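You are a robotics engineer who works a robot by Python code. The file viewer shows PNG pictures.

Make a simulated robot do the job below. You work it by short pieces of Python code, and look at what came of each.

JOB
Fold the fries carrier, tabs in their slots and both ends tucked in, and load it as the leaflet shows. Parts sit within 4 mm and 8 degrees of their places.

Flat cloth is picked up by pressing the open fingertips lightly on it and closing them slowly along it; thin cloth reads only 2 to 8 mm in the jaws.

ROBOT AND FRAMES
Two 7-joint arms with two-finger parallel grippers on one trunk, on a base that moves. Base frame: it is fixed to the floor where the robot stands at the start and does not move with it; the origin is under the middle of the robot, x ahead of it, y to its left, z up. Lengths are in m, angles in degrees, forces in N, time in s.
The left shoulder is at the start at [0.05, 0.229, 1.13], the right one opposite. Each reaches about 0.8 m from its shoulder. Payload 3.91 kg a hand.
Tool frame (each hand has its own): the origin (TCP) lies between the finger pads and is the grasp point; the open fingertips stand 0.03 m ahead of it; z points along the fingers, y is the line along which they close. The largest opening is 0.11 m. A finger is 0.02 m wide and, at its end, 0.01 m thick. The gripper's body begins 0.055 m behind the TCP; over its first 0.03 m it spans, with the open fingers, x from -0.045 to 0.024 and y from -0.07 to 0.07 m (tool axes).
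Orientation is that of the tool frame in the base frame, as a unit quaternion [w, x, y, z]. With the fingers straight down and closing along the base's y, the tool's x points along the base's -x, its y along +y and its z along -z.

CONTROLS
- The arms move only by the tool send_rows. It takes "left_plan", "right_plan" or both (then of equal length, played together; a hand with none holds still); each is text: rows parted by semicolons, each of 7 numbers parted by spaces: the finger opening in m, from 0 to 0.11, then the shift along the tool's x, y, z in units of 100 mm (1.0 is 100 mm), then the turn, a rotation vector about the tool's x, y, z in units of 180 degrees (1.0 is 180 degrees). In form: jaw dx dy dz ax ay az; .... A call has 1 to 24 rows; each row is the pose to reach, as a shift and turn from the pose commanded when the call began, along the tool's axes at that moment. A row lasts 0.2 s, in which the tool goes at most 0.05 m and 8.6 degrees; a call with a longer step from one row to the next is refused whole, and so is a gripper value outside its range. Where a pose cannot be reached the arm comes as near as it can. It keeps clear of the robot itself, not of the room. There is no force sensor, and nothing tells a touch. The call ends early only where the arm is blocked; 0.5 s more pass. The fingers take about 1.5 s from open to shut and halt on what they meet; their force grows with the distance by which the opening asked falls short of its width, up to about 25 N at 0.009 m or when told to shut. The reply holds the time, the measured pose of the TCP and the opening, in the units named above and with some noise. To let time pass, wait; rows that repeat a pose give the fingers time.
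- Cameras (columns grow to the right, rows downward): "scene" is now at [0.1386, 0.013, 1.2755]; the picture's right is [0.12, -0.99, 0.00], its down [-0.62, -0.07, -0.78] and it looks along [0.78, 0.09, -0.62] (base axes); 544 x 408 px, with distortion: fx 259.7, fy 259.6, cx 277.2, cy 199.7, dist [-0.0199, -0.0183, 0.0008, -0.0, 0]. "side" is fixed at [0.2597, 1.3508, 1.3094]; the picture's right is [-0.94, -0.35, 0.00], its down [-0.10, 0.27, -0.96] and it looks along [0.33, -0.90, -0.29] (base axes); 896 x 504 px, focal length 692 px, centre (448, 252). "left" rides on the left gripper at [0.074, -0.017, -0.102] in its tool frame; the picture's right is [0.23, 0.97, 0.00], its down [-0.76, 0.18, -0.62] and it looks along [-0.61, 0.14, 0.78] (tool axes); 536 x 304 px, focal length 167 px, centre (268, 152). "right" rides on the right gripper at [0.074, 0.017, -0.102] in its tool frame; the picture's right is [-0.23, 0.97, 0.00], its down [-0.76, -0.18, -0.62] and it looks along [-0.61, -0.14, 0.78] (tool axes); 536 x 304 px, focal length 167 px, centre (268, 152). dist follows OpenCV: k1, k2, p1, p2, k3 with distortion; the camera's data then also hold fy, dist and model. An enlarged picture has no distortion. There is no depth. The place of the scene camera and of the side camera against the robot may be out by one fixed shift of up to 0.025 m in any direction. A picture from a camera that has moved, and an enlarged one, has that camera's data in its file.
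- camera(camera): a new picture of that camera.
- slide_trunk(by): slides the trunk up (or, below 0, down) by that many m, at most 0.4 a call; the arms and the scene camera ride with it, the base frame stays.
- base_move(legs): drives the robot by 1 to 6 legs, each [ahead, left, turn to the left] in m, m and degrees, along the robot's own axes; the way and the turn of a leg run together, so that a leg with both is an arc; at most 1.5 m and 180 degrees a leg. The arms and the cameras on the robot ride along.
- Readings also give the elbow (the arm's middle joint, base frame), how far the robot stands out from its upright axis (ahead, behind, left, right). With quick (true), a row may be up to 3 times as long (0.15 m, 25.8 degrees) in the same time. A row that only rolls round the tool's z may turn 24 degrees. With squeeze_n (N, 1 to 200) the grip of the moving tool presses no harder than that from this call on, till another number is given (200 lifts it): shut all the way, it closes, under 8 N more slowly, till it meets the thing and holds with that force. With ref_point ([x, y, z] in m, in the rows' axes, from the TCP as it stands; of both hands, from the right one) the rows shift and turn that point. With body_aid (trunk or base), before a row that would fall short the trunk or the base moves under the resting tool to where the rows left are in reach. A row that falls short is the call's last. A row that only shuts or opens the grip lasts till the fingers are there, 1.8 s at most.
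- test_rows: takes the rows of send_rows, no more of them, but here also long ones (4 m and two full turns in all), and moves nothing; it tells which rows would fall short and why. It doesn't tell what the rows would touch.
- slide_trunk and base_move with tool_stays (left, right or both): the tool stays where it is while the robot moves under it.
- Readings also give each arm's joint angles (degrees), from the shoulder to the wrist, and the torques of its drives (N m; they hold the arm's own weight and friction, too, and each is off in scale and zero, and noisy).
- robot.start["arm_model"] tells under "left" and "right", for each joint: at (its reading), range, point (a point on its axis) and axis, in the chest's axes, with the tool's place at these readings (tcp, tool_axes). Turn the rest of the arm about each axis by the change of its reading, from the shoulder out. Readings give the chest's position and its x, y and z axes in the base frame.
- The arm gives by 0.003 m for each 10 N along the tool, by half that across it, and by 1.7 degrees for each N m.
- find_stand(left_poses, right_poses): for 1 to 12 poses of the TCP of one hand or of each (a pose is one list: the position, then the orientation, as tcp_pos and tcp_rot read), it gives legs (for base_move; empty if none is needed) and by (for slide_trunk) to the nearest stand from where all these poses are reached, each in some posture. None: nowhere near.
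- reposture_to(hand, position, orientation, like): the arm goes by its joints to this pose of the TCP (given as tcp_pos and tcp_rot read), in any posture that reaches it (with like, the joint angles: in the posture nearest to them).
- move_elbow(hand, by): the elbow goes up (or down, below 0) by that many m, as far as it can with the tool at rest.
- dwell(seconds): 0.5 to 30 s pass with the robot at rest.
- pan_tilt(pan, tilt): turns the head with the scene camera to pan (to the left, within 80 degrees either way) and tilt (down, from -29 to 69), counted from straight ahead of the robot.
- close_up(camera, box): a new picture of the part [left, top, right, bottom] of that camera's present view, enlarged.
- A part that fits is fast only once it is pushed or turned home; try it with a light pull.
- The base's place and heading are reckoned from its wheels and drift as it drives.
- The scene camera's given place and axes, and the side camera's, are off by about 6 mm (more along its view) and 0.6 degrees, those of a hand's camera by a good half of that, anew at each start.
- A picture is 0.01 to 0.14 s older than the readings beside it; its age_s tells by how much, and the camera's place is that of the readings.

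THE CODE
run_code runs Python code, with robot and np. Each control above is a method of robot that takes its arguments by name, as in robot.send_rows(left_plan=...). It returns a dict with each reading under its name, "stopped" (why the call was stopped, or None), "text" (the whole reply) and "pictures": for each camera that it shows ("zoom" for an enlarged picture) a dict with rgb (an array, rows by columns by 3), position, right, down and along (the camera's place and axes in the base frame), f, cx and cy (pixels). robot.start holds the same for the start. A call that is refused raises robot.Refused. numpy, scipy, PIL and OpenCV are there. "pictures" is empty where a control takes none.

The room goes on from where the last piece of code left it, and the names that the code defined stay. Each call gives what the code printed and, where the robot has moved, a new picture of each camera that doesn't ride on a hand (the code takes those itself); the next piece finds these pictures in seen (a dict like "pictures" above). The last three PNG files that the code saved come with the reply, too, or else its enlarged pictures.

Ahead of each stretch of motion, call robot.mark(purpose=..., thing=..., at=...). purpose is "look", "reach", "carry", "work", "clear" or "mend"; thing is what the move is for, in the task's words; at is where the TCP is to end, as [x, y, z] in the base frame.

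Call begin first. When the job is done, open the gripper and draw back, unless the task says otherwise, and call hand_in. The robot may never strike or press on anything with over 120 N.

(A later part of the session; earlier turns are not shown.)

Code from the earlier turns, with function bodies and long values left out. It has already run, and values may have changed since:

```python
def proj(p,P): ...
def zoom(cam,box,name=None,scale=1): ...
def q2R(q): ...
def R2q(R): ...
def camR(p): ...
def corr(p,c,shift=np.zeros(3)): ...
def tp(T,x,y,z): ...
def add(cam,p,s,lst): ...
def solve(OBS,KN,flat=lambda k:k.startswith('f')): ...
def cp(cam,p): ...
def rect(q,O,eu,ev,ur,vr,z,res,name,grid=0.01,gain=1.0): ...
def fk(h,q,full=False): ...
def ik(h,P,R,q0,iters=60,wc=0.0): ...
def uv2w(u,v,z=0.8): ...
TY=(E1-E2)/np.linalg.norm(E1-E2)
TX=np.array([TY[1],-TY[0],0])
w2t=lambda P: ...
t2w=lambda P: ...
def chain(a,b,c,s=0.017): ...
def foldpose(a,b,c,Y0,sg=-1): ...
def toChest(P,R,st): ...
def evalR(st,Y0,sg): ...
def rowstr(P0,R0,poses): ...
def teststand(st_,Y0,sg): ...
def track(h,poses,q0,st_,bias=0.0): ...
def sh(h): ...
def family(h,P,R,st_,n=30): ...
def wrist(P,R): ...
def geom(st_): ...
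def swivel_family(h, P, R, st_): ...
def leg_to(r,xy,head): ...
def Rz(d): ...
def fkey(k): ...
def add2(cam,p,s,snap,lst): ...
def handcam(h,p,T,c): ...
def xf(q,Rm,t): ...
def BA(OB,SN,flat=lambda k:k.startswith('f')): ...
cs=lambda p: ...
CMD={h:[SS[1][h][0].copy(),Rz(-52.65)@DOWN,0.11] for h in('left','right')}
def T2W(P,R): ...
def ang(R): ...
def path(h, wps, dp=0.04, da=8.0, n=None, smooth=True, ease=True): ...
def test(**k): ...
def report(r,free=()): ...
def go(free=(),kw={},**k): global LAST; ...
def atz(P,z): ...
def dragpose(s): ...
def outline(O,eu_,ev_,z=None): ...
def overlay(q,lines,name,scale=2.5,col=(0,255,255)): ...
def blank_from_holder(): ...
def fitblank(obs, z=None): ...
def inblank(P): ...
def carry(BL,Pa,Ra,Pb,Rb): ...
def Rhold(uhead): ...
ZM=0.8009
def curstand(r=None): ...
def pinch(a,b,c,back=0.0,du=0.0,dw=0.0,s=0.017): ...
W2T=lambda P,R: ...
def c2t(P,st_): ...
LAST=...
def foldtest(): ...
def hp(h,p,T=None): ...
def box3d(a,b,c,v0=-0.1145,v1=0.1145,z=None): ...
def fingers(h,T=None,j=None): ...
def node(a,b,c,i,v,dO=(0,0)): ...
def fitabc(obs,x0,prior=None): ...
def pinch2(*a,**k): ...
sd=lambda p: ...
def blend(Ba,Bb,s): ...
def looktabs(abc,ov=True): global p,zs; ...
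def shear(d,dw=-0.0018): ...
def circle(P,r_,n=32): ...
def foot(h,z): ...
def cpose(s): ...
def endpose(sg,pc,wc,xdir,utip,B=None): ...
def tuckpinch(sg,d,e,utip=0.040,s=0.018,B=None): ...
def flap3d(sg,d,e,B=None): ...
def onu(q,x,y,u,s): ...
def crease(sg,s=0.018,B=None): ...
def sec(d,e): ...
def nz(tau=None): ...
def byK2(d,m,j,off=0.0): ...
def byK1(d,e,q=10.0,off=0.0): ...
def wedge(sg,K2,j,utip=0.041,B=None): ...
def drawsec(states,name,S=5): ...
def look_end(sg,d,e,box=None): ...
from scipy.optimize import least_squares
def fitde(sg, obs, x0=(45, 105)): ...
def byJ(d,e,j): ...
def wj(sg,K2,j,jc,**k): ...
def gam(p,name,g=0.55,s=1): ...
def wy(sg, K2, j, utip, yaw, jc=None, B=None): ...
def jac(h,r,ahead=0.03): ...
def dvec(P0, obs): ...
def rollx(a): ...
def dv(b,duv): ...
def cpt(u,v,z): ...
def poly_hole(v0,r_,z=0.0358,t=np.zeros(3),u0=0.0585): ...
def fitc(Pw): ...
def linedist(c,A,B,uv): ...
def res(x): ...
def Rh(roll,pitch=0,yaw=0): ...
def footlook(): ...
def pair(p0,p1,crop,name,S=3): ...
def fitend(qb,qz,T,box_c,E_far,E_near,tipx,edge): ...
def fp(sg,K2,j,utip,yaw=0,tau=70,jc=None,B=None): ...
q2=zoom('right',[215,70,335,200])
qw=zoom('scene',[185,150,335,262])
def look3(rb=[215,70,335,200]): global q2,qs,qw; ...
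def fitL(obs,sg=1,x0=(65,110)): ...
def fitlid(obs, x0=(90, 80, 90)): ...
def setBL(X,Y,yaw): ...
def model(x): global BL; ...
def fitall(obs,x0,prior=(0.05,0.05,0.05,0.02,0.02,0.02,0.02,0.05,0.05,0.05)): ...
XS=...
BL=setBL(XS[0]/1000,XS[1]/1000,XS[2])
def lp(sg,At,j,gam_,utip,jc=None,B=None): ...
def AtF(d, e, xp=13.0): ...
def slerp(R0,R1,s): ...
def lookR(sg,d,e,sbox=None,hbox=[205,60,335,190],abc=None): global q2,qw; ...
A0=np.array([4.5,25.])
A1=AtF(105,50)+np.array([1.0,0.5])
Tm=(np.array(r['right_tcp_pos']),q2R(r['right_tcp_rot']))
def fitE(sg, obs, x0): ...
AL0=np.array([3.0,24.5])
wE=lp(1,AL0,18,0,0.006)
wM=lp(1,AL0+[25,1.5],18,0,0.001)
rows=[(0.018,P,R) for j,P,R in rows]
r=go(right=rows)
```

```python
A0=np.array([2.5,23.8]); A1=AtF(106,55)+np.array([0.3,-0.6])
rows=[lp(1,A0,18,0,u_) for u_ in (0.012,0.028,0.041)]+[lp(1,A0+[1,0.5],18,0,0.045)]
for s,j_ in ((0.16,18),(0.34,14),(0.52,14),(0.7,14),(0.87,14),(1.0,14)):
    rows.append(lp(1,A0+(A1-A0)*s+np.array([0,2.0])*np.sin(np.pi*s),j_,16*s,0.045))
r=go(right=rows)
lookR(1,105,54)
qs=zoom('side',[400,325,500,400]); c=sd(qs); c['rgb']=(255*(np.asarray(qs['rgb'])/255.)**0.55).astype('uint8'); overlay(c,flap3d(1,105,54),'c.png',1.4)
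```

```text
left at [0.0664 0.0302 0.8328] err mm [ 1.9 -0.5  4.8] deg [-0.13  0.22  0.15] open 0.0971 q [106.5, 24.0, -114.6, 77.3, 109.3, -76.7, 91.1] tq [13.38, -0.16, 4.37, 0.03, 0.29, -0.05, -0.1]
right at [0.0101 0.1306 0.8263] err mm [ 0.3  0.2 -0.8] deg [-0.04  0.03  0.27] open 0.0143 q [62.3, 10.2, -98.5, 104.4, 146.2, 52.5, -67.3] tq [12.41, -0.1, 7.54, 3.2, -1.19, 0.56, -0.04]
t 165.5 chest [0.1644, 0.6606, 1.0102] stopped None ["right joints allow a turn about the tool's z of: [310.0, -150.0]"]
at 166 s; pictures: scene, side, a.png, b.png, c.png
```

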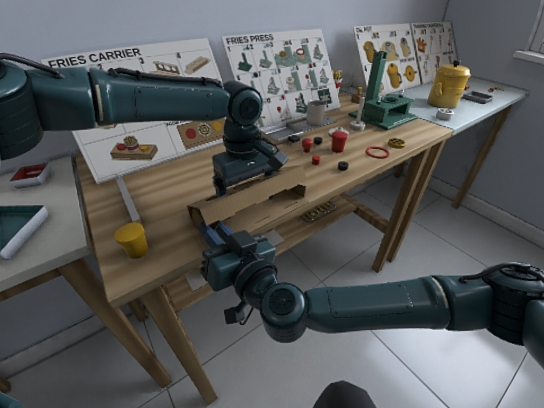

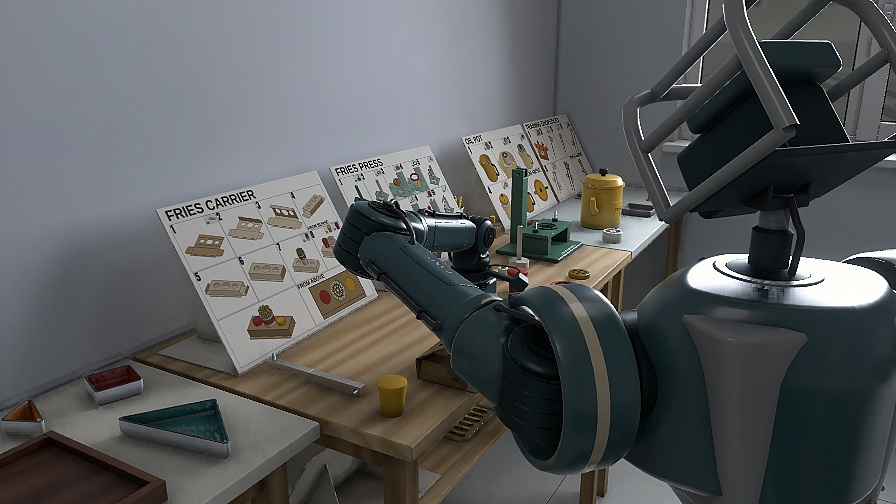

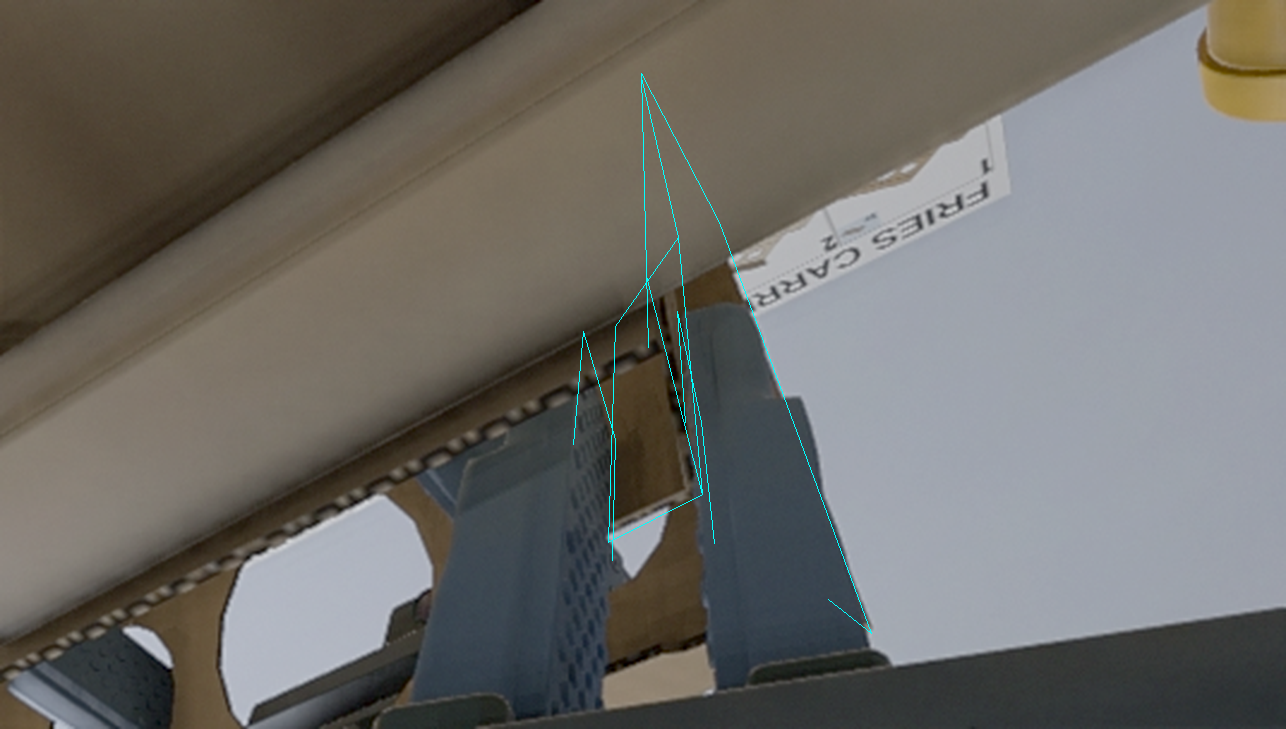

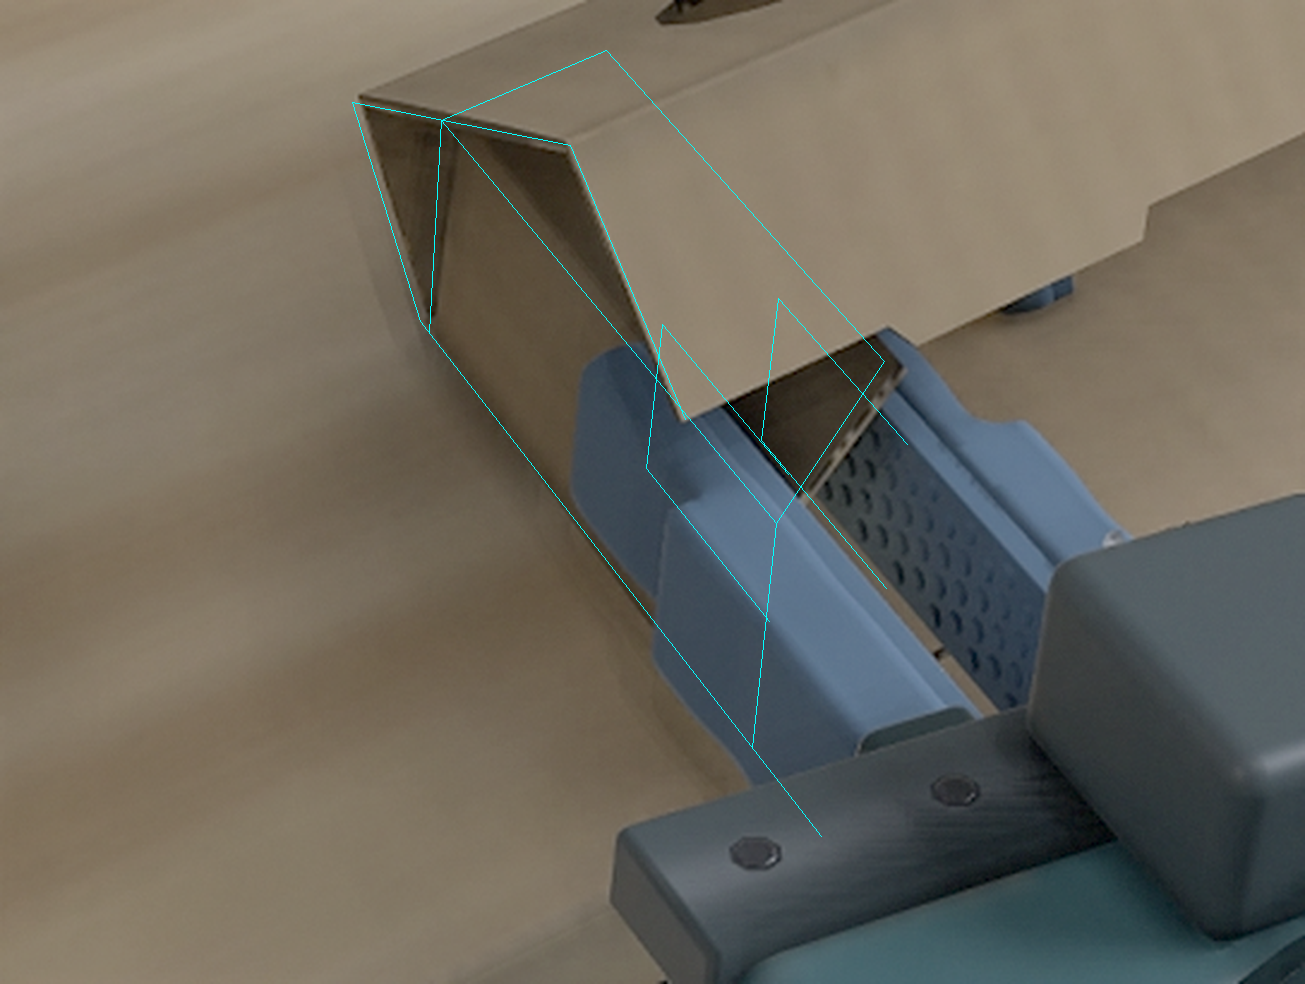

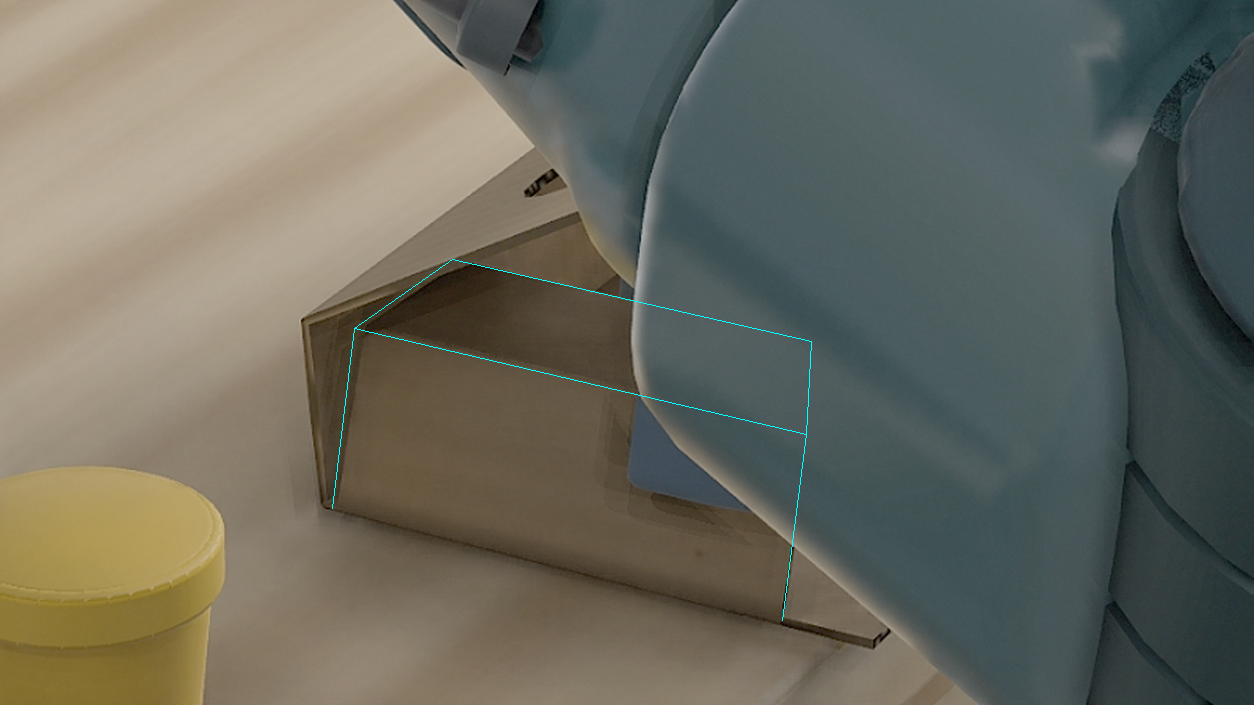

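```python
rows=[lp(1,A0+(A1-A0)*s,14,16*s,u_) for s,u_ in ((0.85,0.045),(0.62,0.045),(0.42,0.043),(0.33,0.032),(0.33,0.012))]
def front(v,w,utip,j=0.014):
    O,e_u,e_v=BL; x=np.array([0,0,-1.]); return (j,atz(O,ZM)+v*e_v+[0,0,w]+(utip-0.03)*e_u,np.stack([x,np.cross(e_u,x),e_u],1))
rows+=[front(0.104,0.020,-0.004),front(0.085,0.026,-0.010),front(0.055,0.036,-0.012),front(0.025,0.047,-0.012),front(0.005,0.054,-0.012),front(0.0,0.056,-0.012)]
P,R=CMD['left'][0].copy(),CMD['left'][1]
L=[(0.0,P,R)]*7+[(0.11,P,R)]*4
robot.mark(purpose='mend',thing='tabs of the fries carrier',at=[float(x) for x in front(0,0.045,0.025)[1]])
r=go(right=rows,left=L)
qw=zoom('scene',[175,140,335,260]); gam(qw,'b.png',0.7,2.4)
qs=zoom('side',[400,325,500,400]); gam(qs,'c.png',0.5,1.3)
q2=robot.camera(camera='right')['pictures']['right']; gam(q2,'a.png',0.6,2)
```

```text
left at [0.0648 0.0301 0.8323] err mm [ 0.3 -0.6  4.3] deg [-0.12  0.1   0.15] open 0.1092 q [106.6, 24.0, -114.6, 77.4, 109.3, -76.7, 91.3] tq [13.94, 0.55, 3.85, -0.41, 0.26, -0.33, 0.02]
right at [-0.0442  0.0276  0.8566] err mm [-0.4 -0.6 -0.3] deg [-0.06 -0.17  0.25] open 0.0137 q [73.4, 30.7, -103.1, 116.9, 145.0, 46.2, -73.1] tq [11.41, 0.02, 5.88, 2.89, -0.89, 0.28, -0.11]
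t 168.8 chest [0.1643, 0.6603, 1.0096] stopped None ["left joints allow a turn about the tool's z of: [260.0, -90.0]", "right joints allow a turn about the tool's z of: [290.0, -140.0]"]
at 169 s; pictures: scene, side, b.png, c.png, a.png
```

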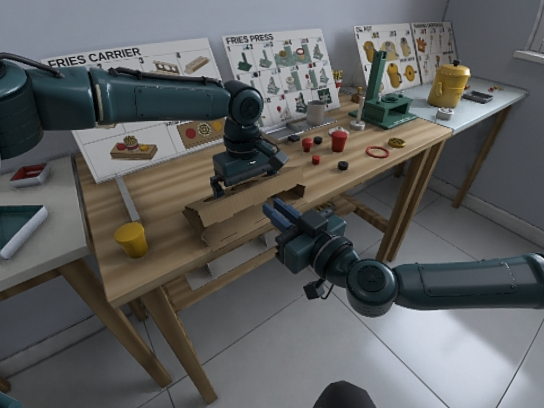

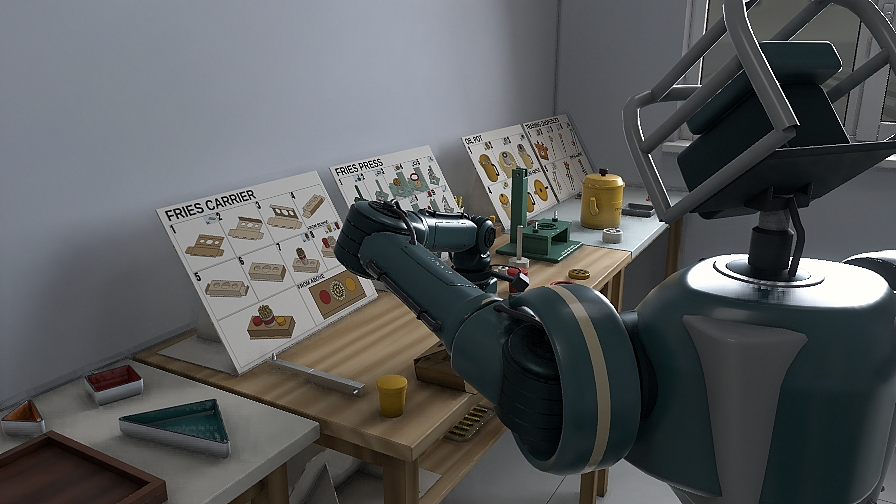

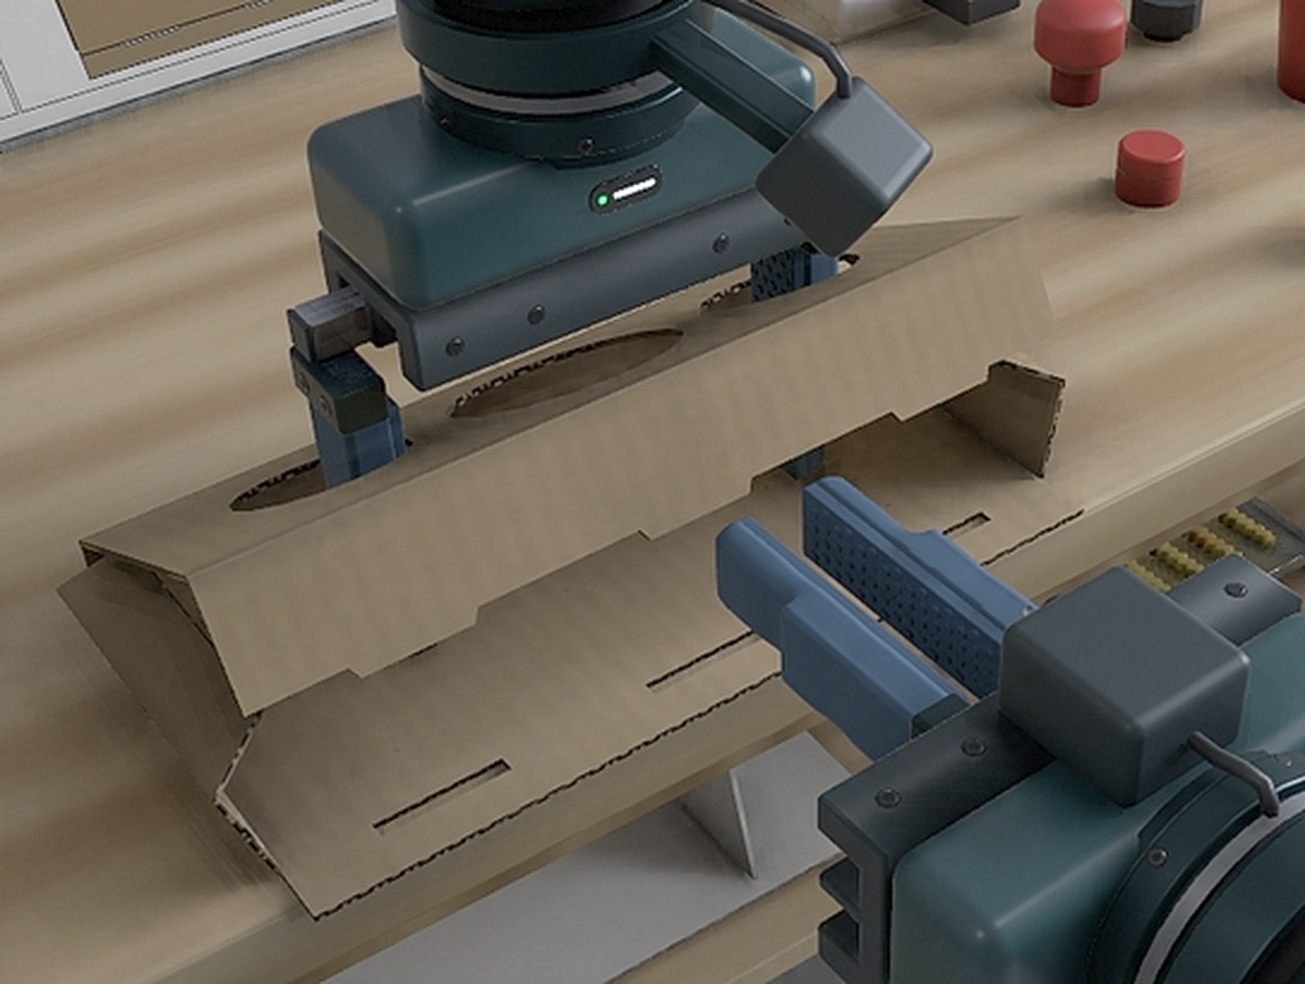

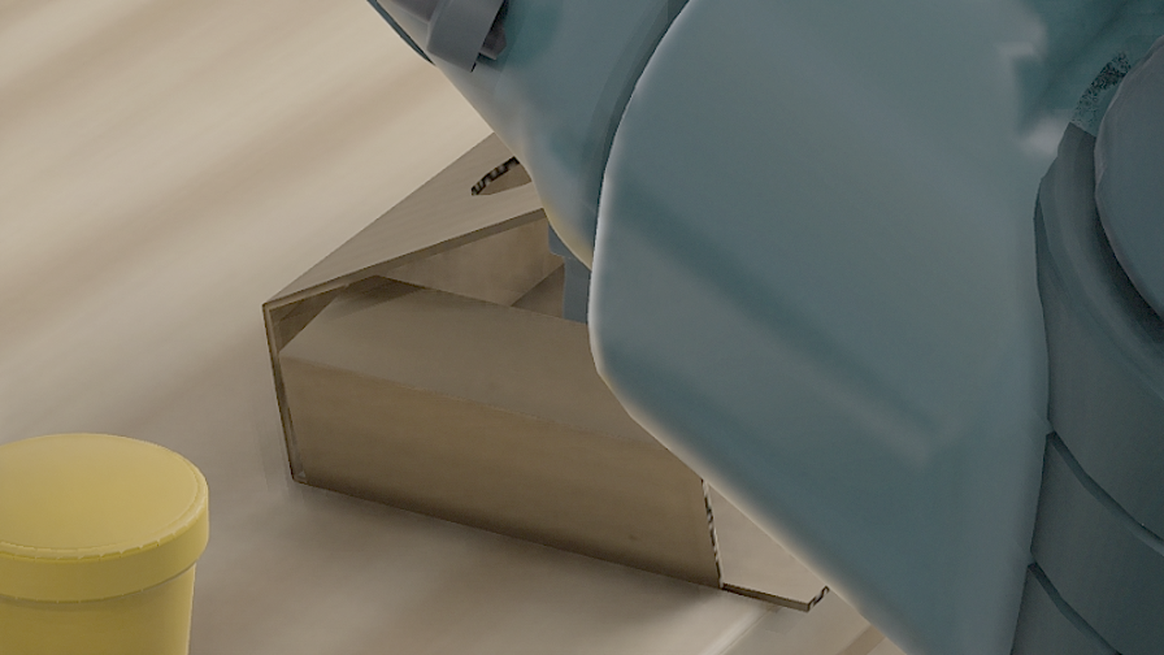

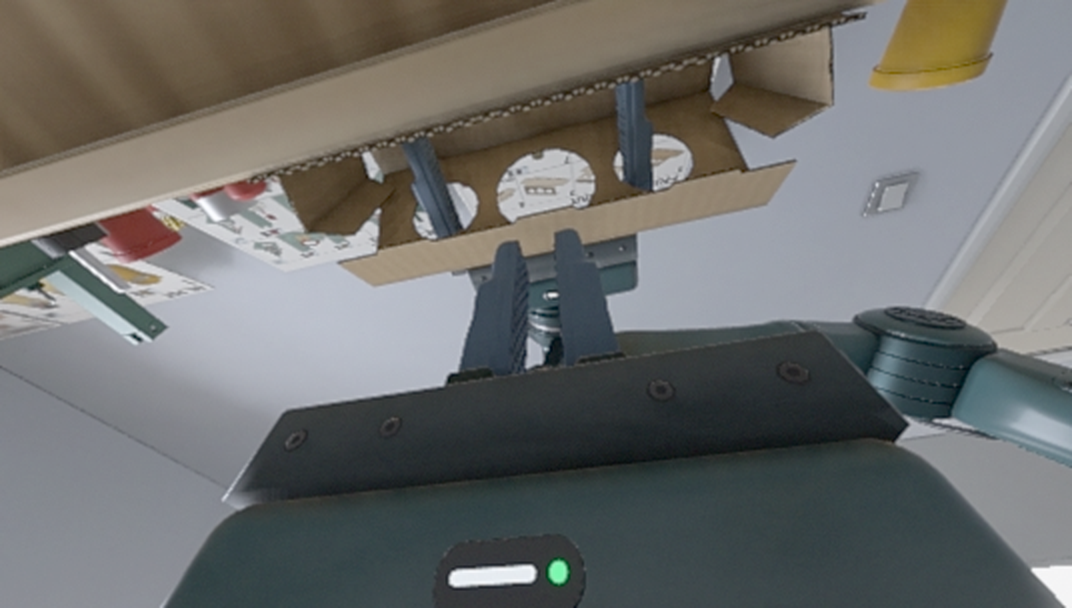

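```python
import inspect
look3(rb=[130,30,430,270])
print({k:(np.round(v,4) if not isinstance(v,(str,dict,type(None))) else None) for k,v in LAST.items() if k not in('text','pictures')})
print(w2t(CMD['left'][0]),w2t(CMD['right'][0]), XS)
```

```text
{'stopped': None, 't': np.float64(168.8), 'left_tcp_pos': array([0.5987, 0.3112, 0.8323]), 'left_tcp_rot': array([-0.001,  0.081,  0.997, -0.001]), 'left_opening': np.float64(0.1092), 'left_joint angles': array([ 106.6,   24. , -114.6,   77.4,  109.3,  -76.7,   91.3]), 'left_joint torques': array([13.94,  0.55,  3.85, -0.41,  0.26, -0.33,  0.02]), 'left_elbow': array([0.6382, 0.6014, 1.0839]), 'right_tcp_pos': array([0.4908, 0.3266, 0.8566]), 'right_tcp_rot': array([ 0.707,  0.044,  0.705, -0.045]), 'right_opening': np.float64(0.0137), 'right_joint angles': array([  73.4,   30.7, -103.1,  116.9,  145. ,   46.2,  -73.1]), 'right_joint torques': array([11.41,  0.02,  5.88,  2.89, -0.89,  0.28, -0.11]), 'right_elbow': array([0.0592, 0.1865, 0.9247]), "left joints allow a turn about the tool's z of": array([260., -90.]), "right joints allow a turn about the tool's z of": array([ 290., -140.]), 'trunk travel left (down, up)': array([-0.231,  0.272]), 'robot x, y, heading': array([  0.1648,   0.6614, -52.7   ]), 'stands out': array([0.597, 0.295, 0.411, 0.433]), 'chest position': array([0.1643, 0.6603, 1.0096]), 'chest axes': array([[ 0.6066, -0.795 ,  0.0006],
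       [ 0.795 ,  0.6066,  0.0003],
       [-0.0006,  0.0002,  1.    ]]), 'head pan, tilt': array([ 6.8, 38.6])}
[0.0645 0.0307 0.828 ] [-0.0437  0.0283  0.8569] [ -1.771   29.7174   1.9697  65.4818 116.8181  77.2907 106.9114  88.943   64.7557  84.9396]
at 169 s; pictures: a.png, b.png, c.png
```

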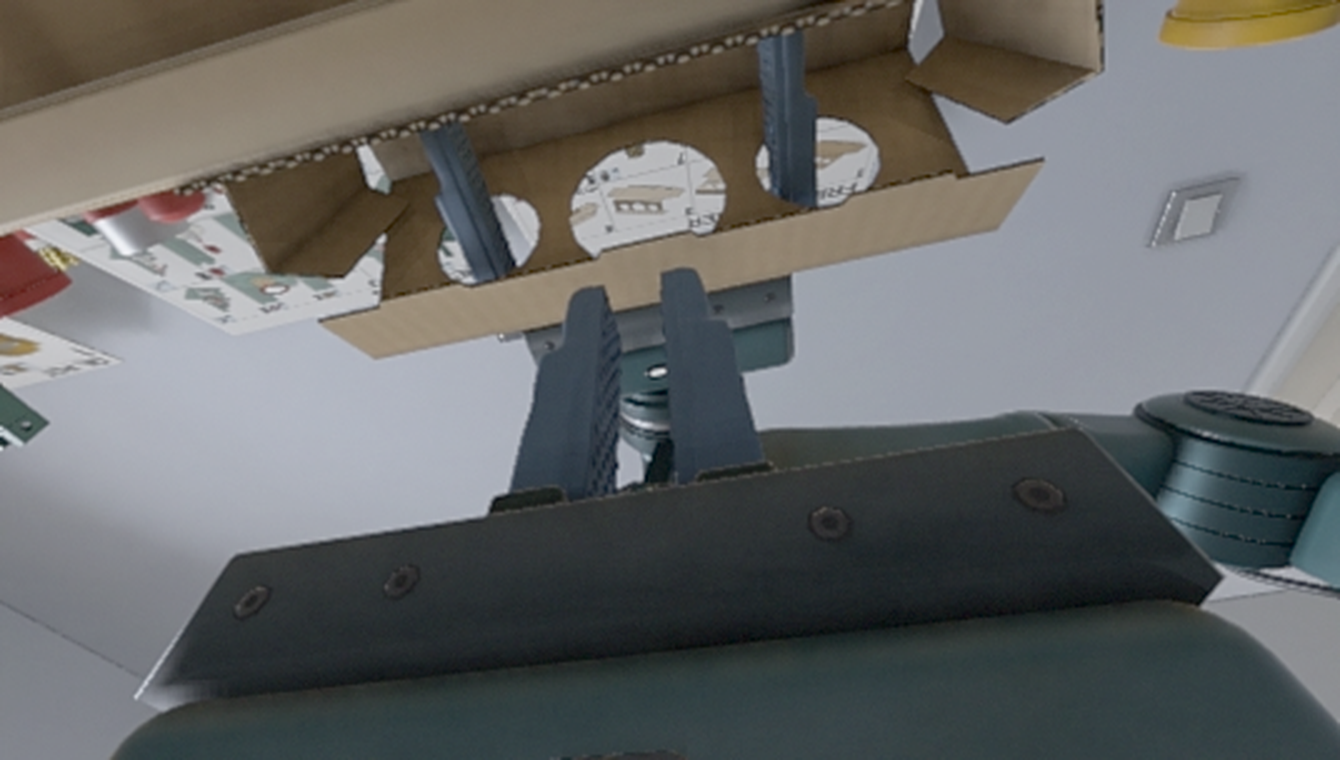

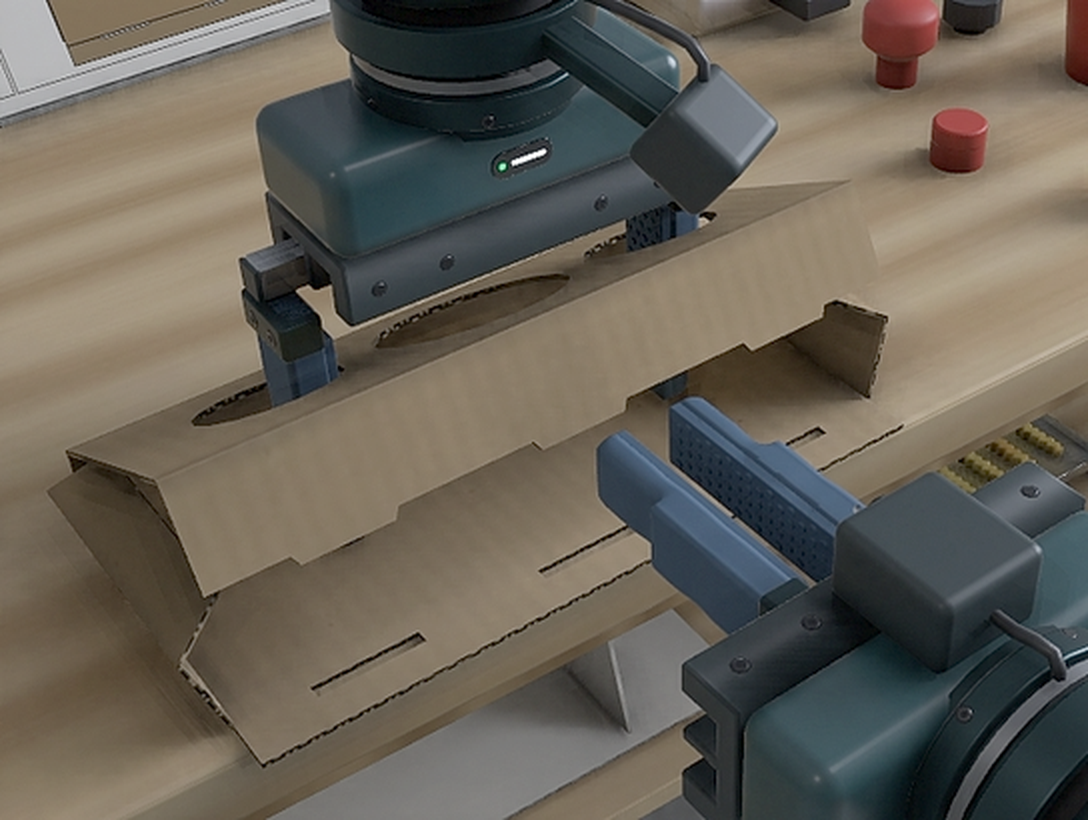

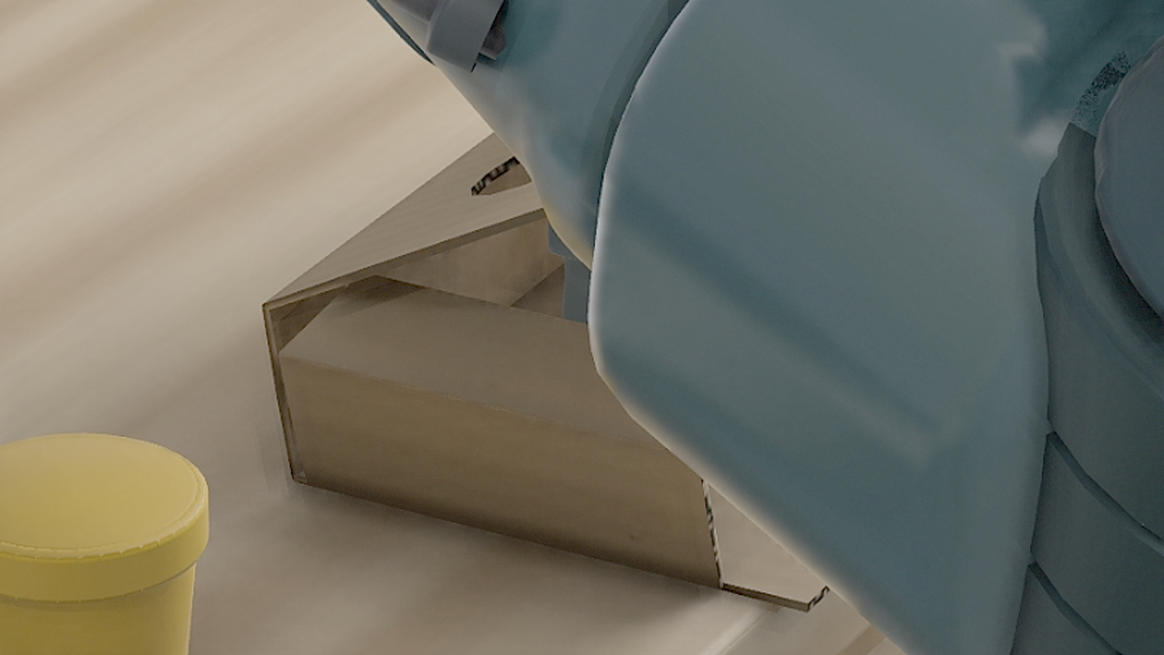

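```python
obs=[(cs(qw),2,1.0,[('bL',0,(264,765)),('bR',0,(902,427)),('L',0,(232,725)),('L',1,(182,668)),('L',4,(49,491)),('R',0,(869,397)),('R',1,(886,317)),('bL',2,(67,453)),('bL',3,(158,481)),('bL',4,(203,597)),('bR',3,(851,181))]),
     (sd(qs),1.3,0.4,[('bL',1,(293,482)),('bL',2,(264,305)),('L',0,(720,587)),('bL',0,(808,609)),('L',4,(280,357)),('L',3,(375,275))]),
     (hp('right',q2),2.5,0.5,[('bL',3,(998,230)),('bL',4,(1044,158)),('bR',3,(375,358)),('bR',4,(319,320)),('L',1,(1102,70)),('L',2,(1009,123)),('L',3,(905,80)),('R',1,(268,273)),('R',2,(343,277)),('R',3,(411,199))])]
x0=[-1.8,29.7,2.2,78,82,83,72,89,70,80]
X1=fitall(obs,x0)
B_old=BL; BL=setBL(X1[0]/1000,X1[1]/1000,X1[2])
Ls=box3d(*X1[7:])+flap3d(1,X1[3],X1[4])+flap3d(-1,X1[5],X1[6])
overlay(cs(qw),Ls,'b.png',2); overlay(hp('right',q2),Ls,'a.png',2.5); overlay(sd(qs),Ls,'c.png',1.3)
print(inblank(CMD['left'][0]),inblank(CMD['right'][0]))
```

```text
XYyaw [-3.67 33.29  1.75] L [73.1 77.5] R [81.4 70.8] abc [90.2 71.3 80.1]
res [-0.2  0.6  0.3 -1.5  1.5  1.8  0.3 -0.9 -0.3 -0.9 -0.3  1.3 -0.3  0.2 -1.  -0.4 -0.6  0.5  0.  -0.8  0.7 -0.7  0.2 -1.4  0.2  0.2  1.5 -0.2 -0.2
 -0.5 -0.3 -1.8 -1.9  0.2  0.7 -0.2  1.3 -0.3 -0.5 -0.  -1.2 -0.2  1.4 -0.5 -0.1 -0.8  0.5 -0.5 -0.5 -0.2 -0.  -0.5 -0.2  0.6]
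[68.0631 -4.6702] [-40.2067  -3.7883]
at 169 s; pictures: b.png, a.png, c.png
```

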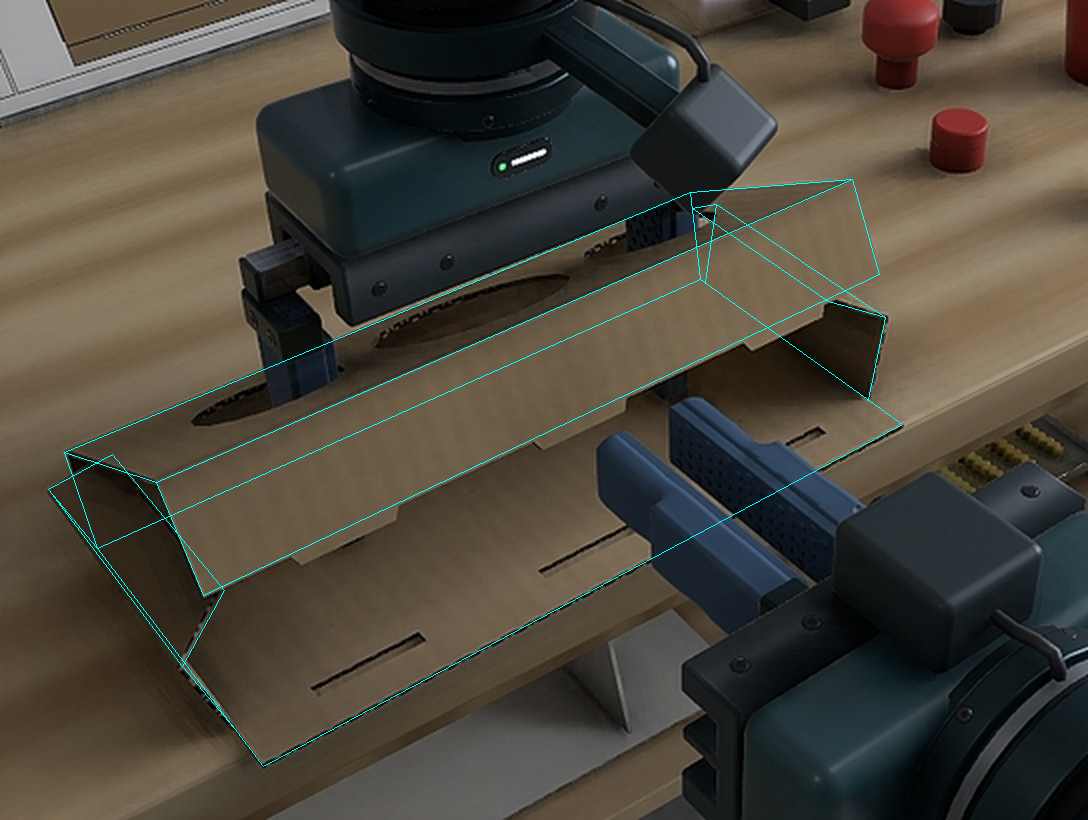

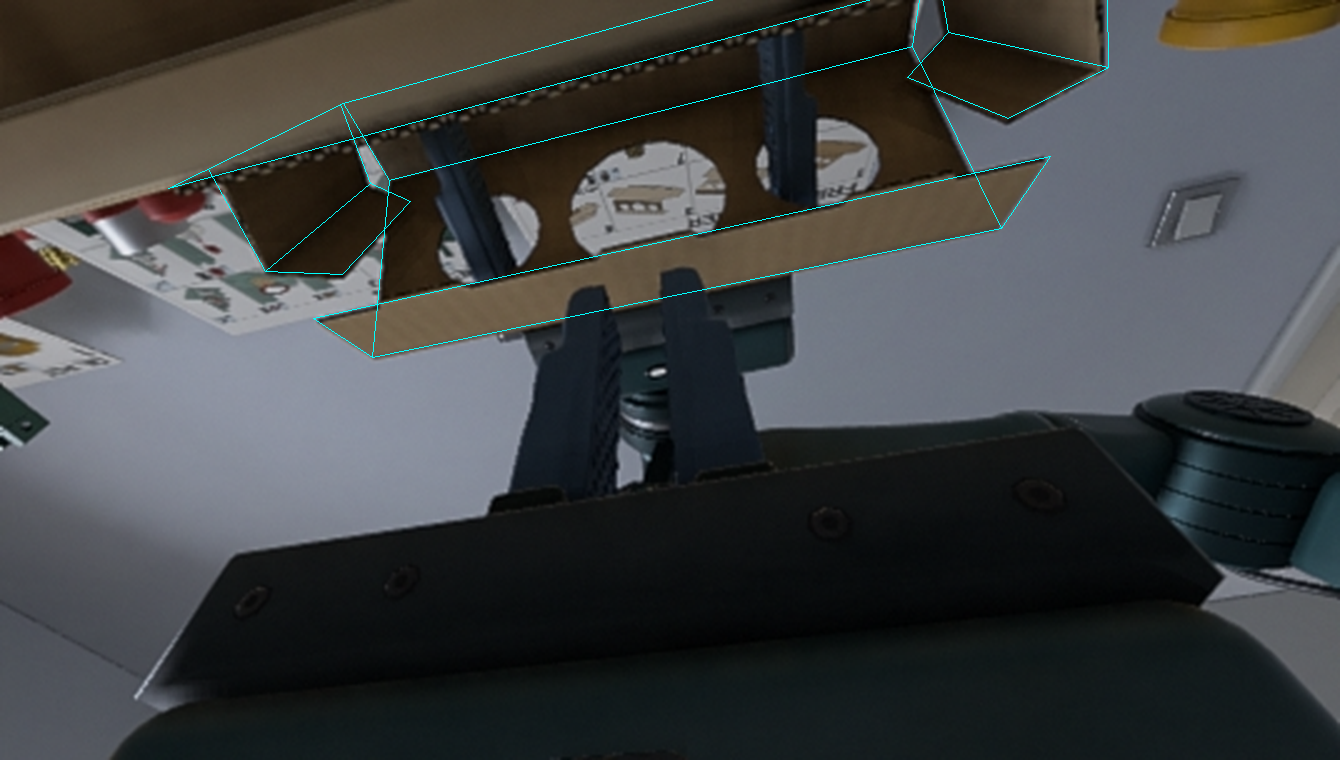

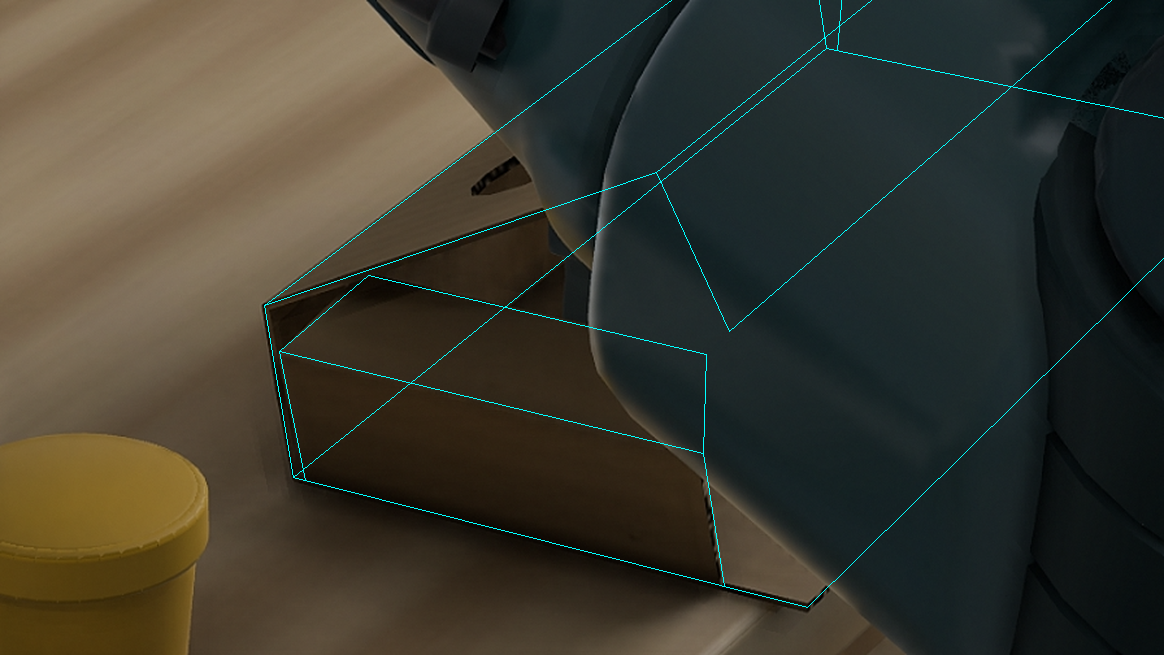

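```python
XS=X1
p=robot.camera(camera='scene')['pictures']['scene']; 
qz=zoom('scene',[150,90,450,315])
pts=[]
for h in ('left','right'):
    T=(np.array(LAST[h+'_tcp_pos']),q2R(LAST[h+'_tcp_rot']))
    c=T[0]+T[1]@np.array([0.074,-0.017 if h=='left' else 0.017,-0.102]); print(h,inblank(c),c[2],proj(cs(qw),c[None])*2); pts.append(np.array([c,T[0]+T[1]@np.array([0,0,-0.102]),T[0]]))
overlay(cs(qz),pts,'a.png',2)
ps=robot.camera(camera='side')['pictures']['side']; overlay(sd(ps),pts,'b.png',1.5)
pl=robot.camera(camera='left')['pictures']['left']; gam(pl,'c.png',0.7,2.5)
```

```text
left [ -5.93   -19.9404] 0.934471713779718 [[682.5935 167.2649]]
right [-142.5866   11.6675] 0.7822825310865428 [[924.363  970.1076]]
at 169 s; pictures: a.png, b.png, c.png
```

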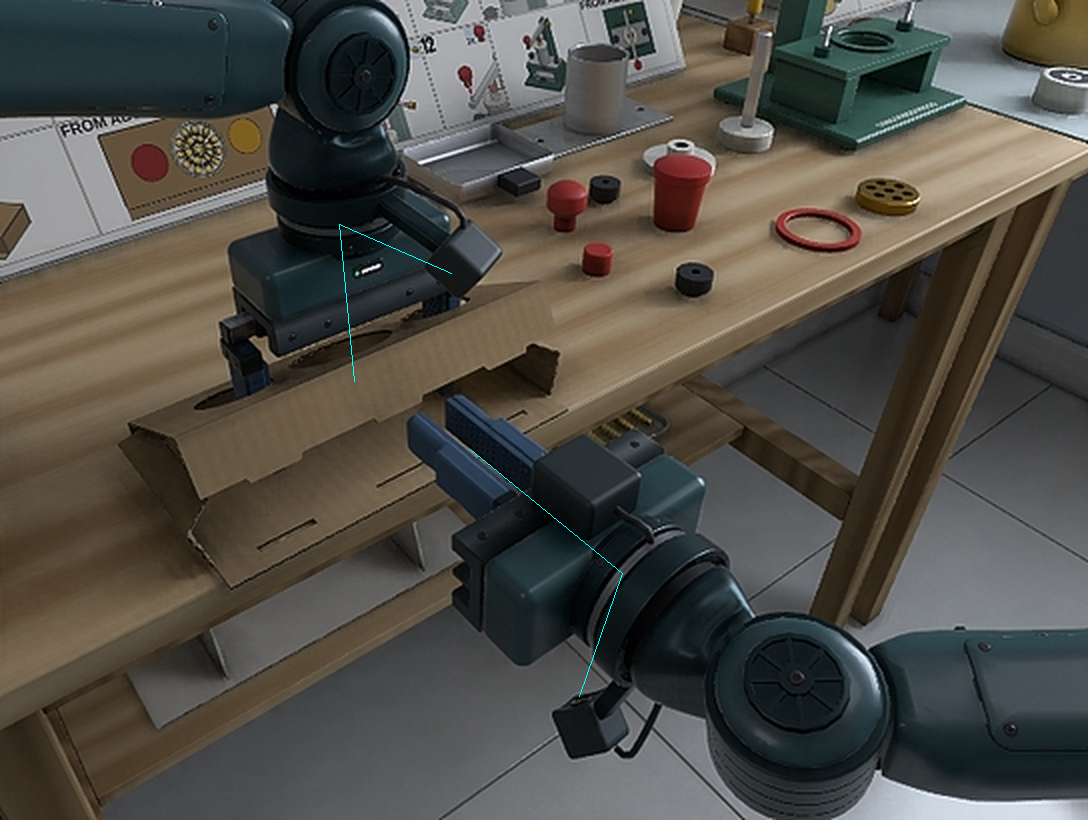

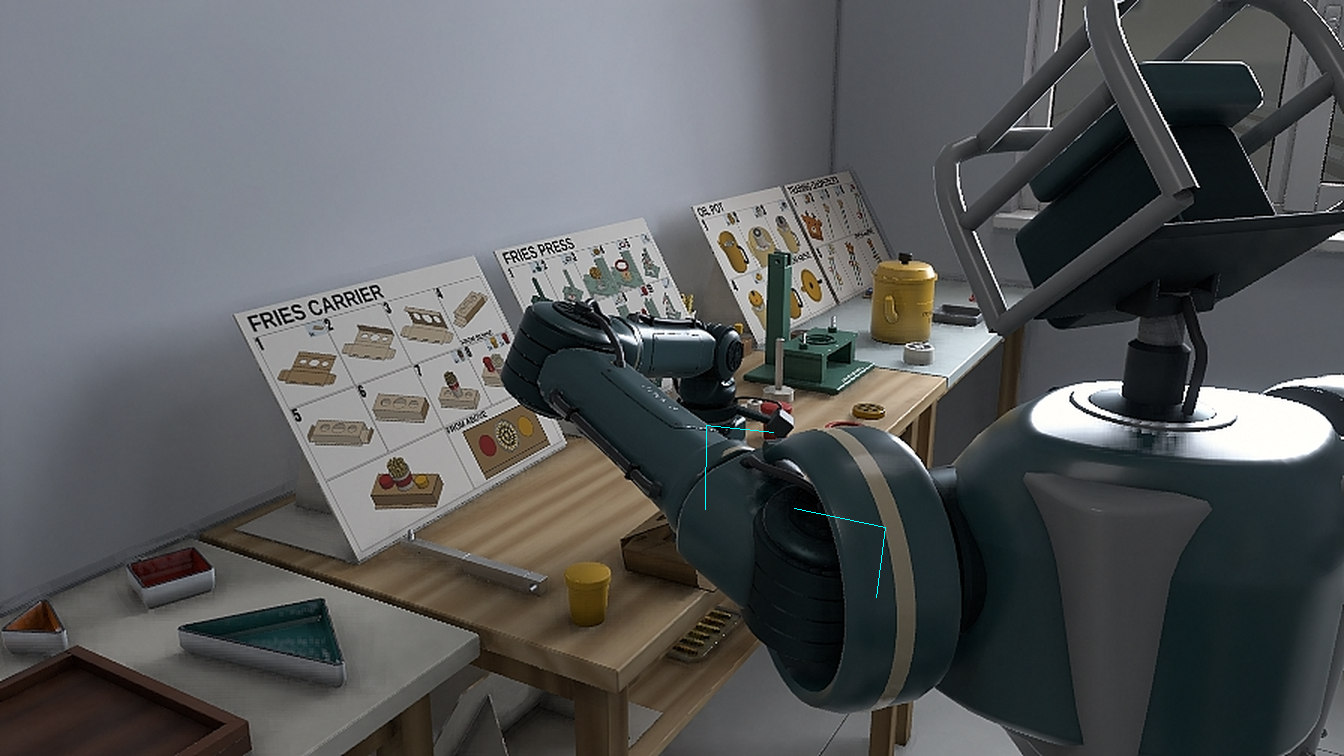

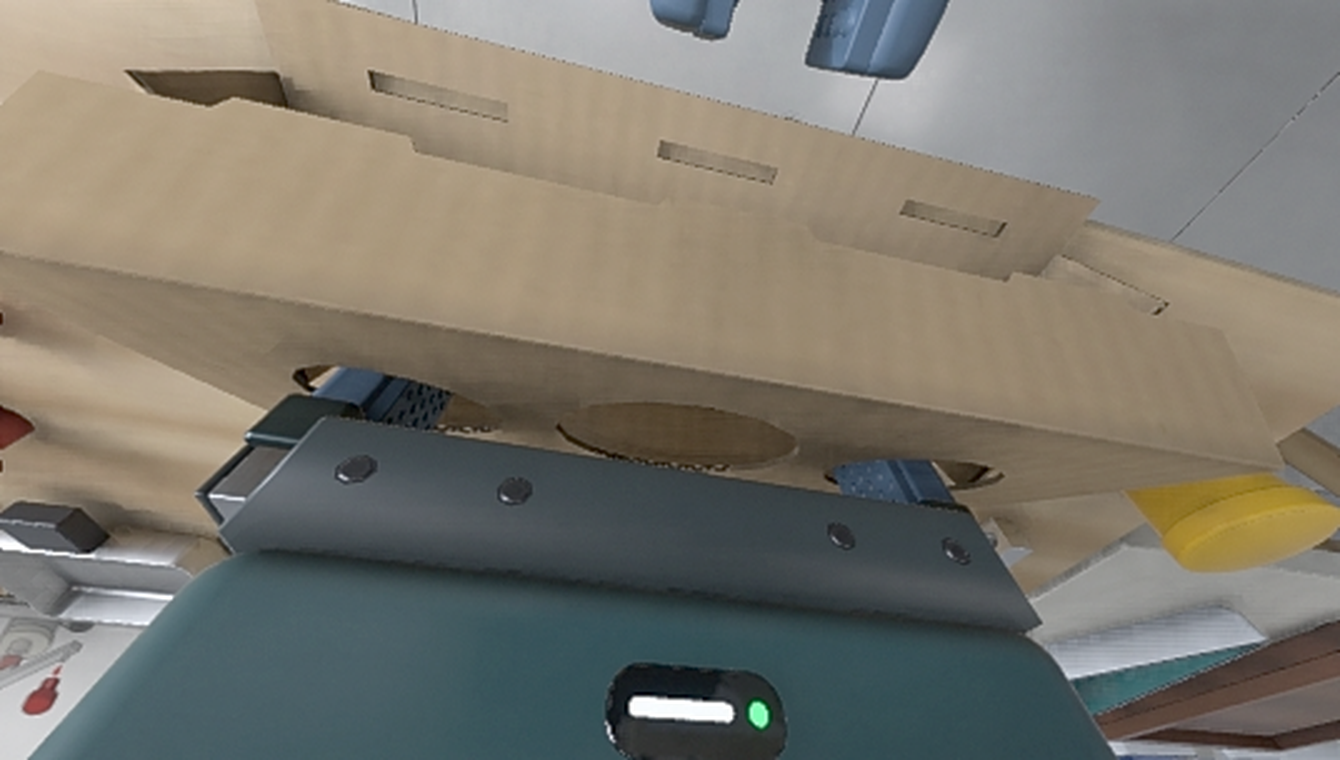

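```python
def lpin(u,v,z,j=0.11,B=None):
    O,e_u,e_v=B or BL; yaw=np.degrees(np.arctan2(e_u@TY,e_u@TX))
    return (j,atz(O+u*e_u+v*e_v,z),Rz(yaw)@Rhold(-90))
jl,Pl,Rl=CMD['left'][2],CMD['left'][0],CMD['left'][1]
Lr=[(jl,atz(Pl,0.8328),Rl),(jl,atz(Pl,0.8330),Rl),lpin(0.0683,0,0.8330),lpin(0.0683,0,0.8328),lpin(0.0683,0,0.828)]
Rr=path('right',[front(0.003,0.088,0.020),front(0.003,0.0905,0.037)],dp=0.016)
print(len(Rr))
def edge(we,c):
    c_=np.radians(c); ub,wb=105.3+34*np.cos(c_),34*np.sin(c_)
    return ub-np.sqrt(91.5**2-(we-wb)**2)
dn=[]
for we,c in ((76,80.3),(70,81.5),(63,83.5),(56,85.5),(50,87.3),(45,88.6),(42,89.4),(41,89.7)):
    dn.append(front(0.003,(we+10.8)/1000,(edge(we,c)+7)/1000)); print(we,round(edge(we,c),1))
n=max(len(Rr),len(Lr)); RR=Rr+[Rr[-1]]*(n-len(Rr))+dn; LL=Lr+[Lr[-1]]*(len(RR)-len(Lr))
print(test(left=LL,right=RR))
```

```text
5
76 30.0
70 26.4
63 22.4
56 19.2
50 16.8
45 15.3
42 14.5
41 14.2
every row is in reach
at 169 s; pictures: scene, side
```

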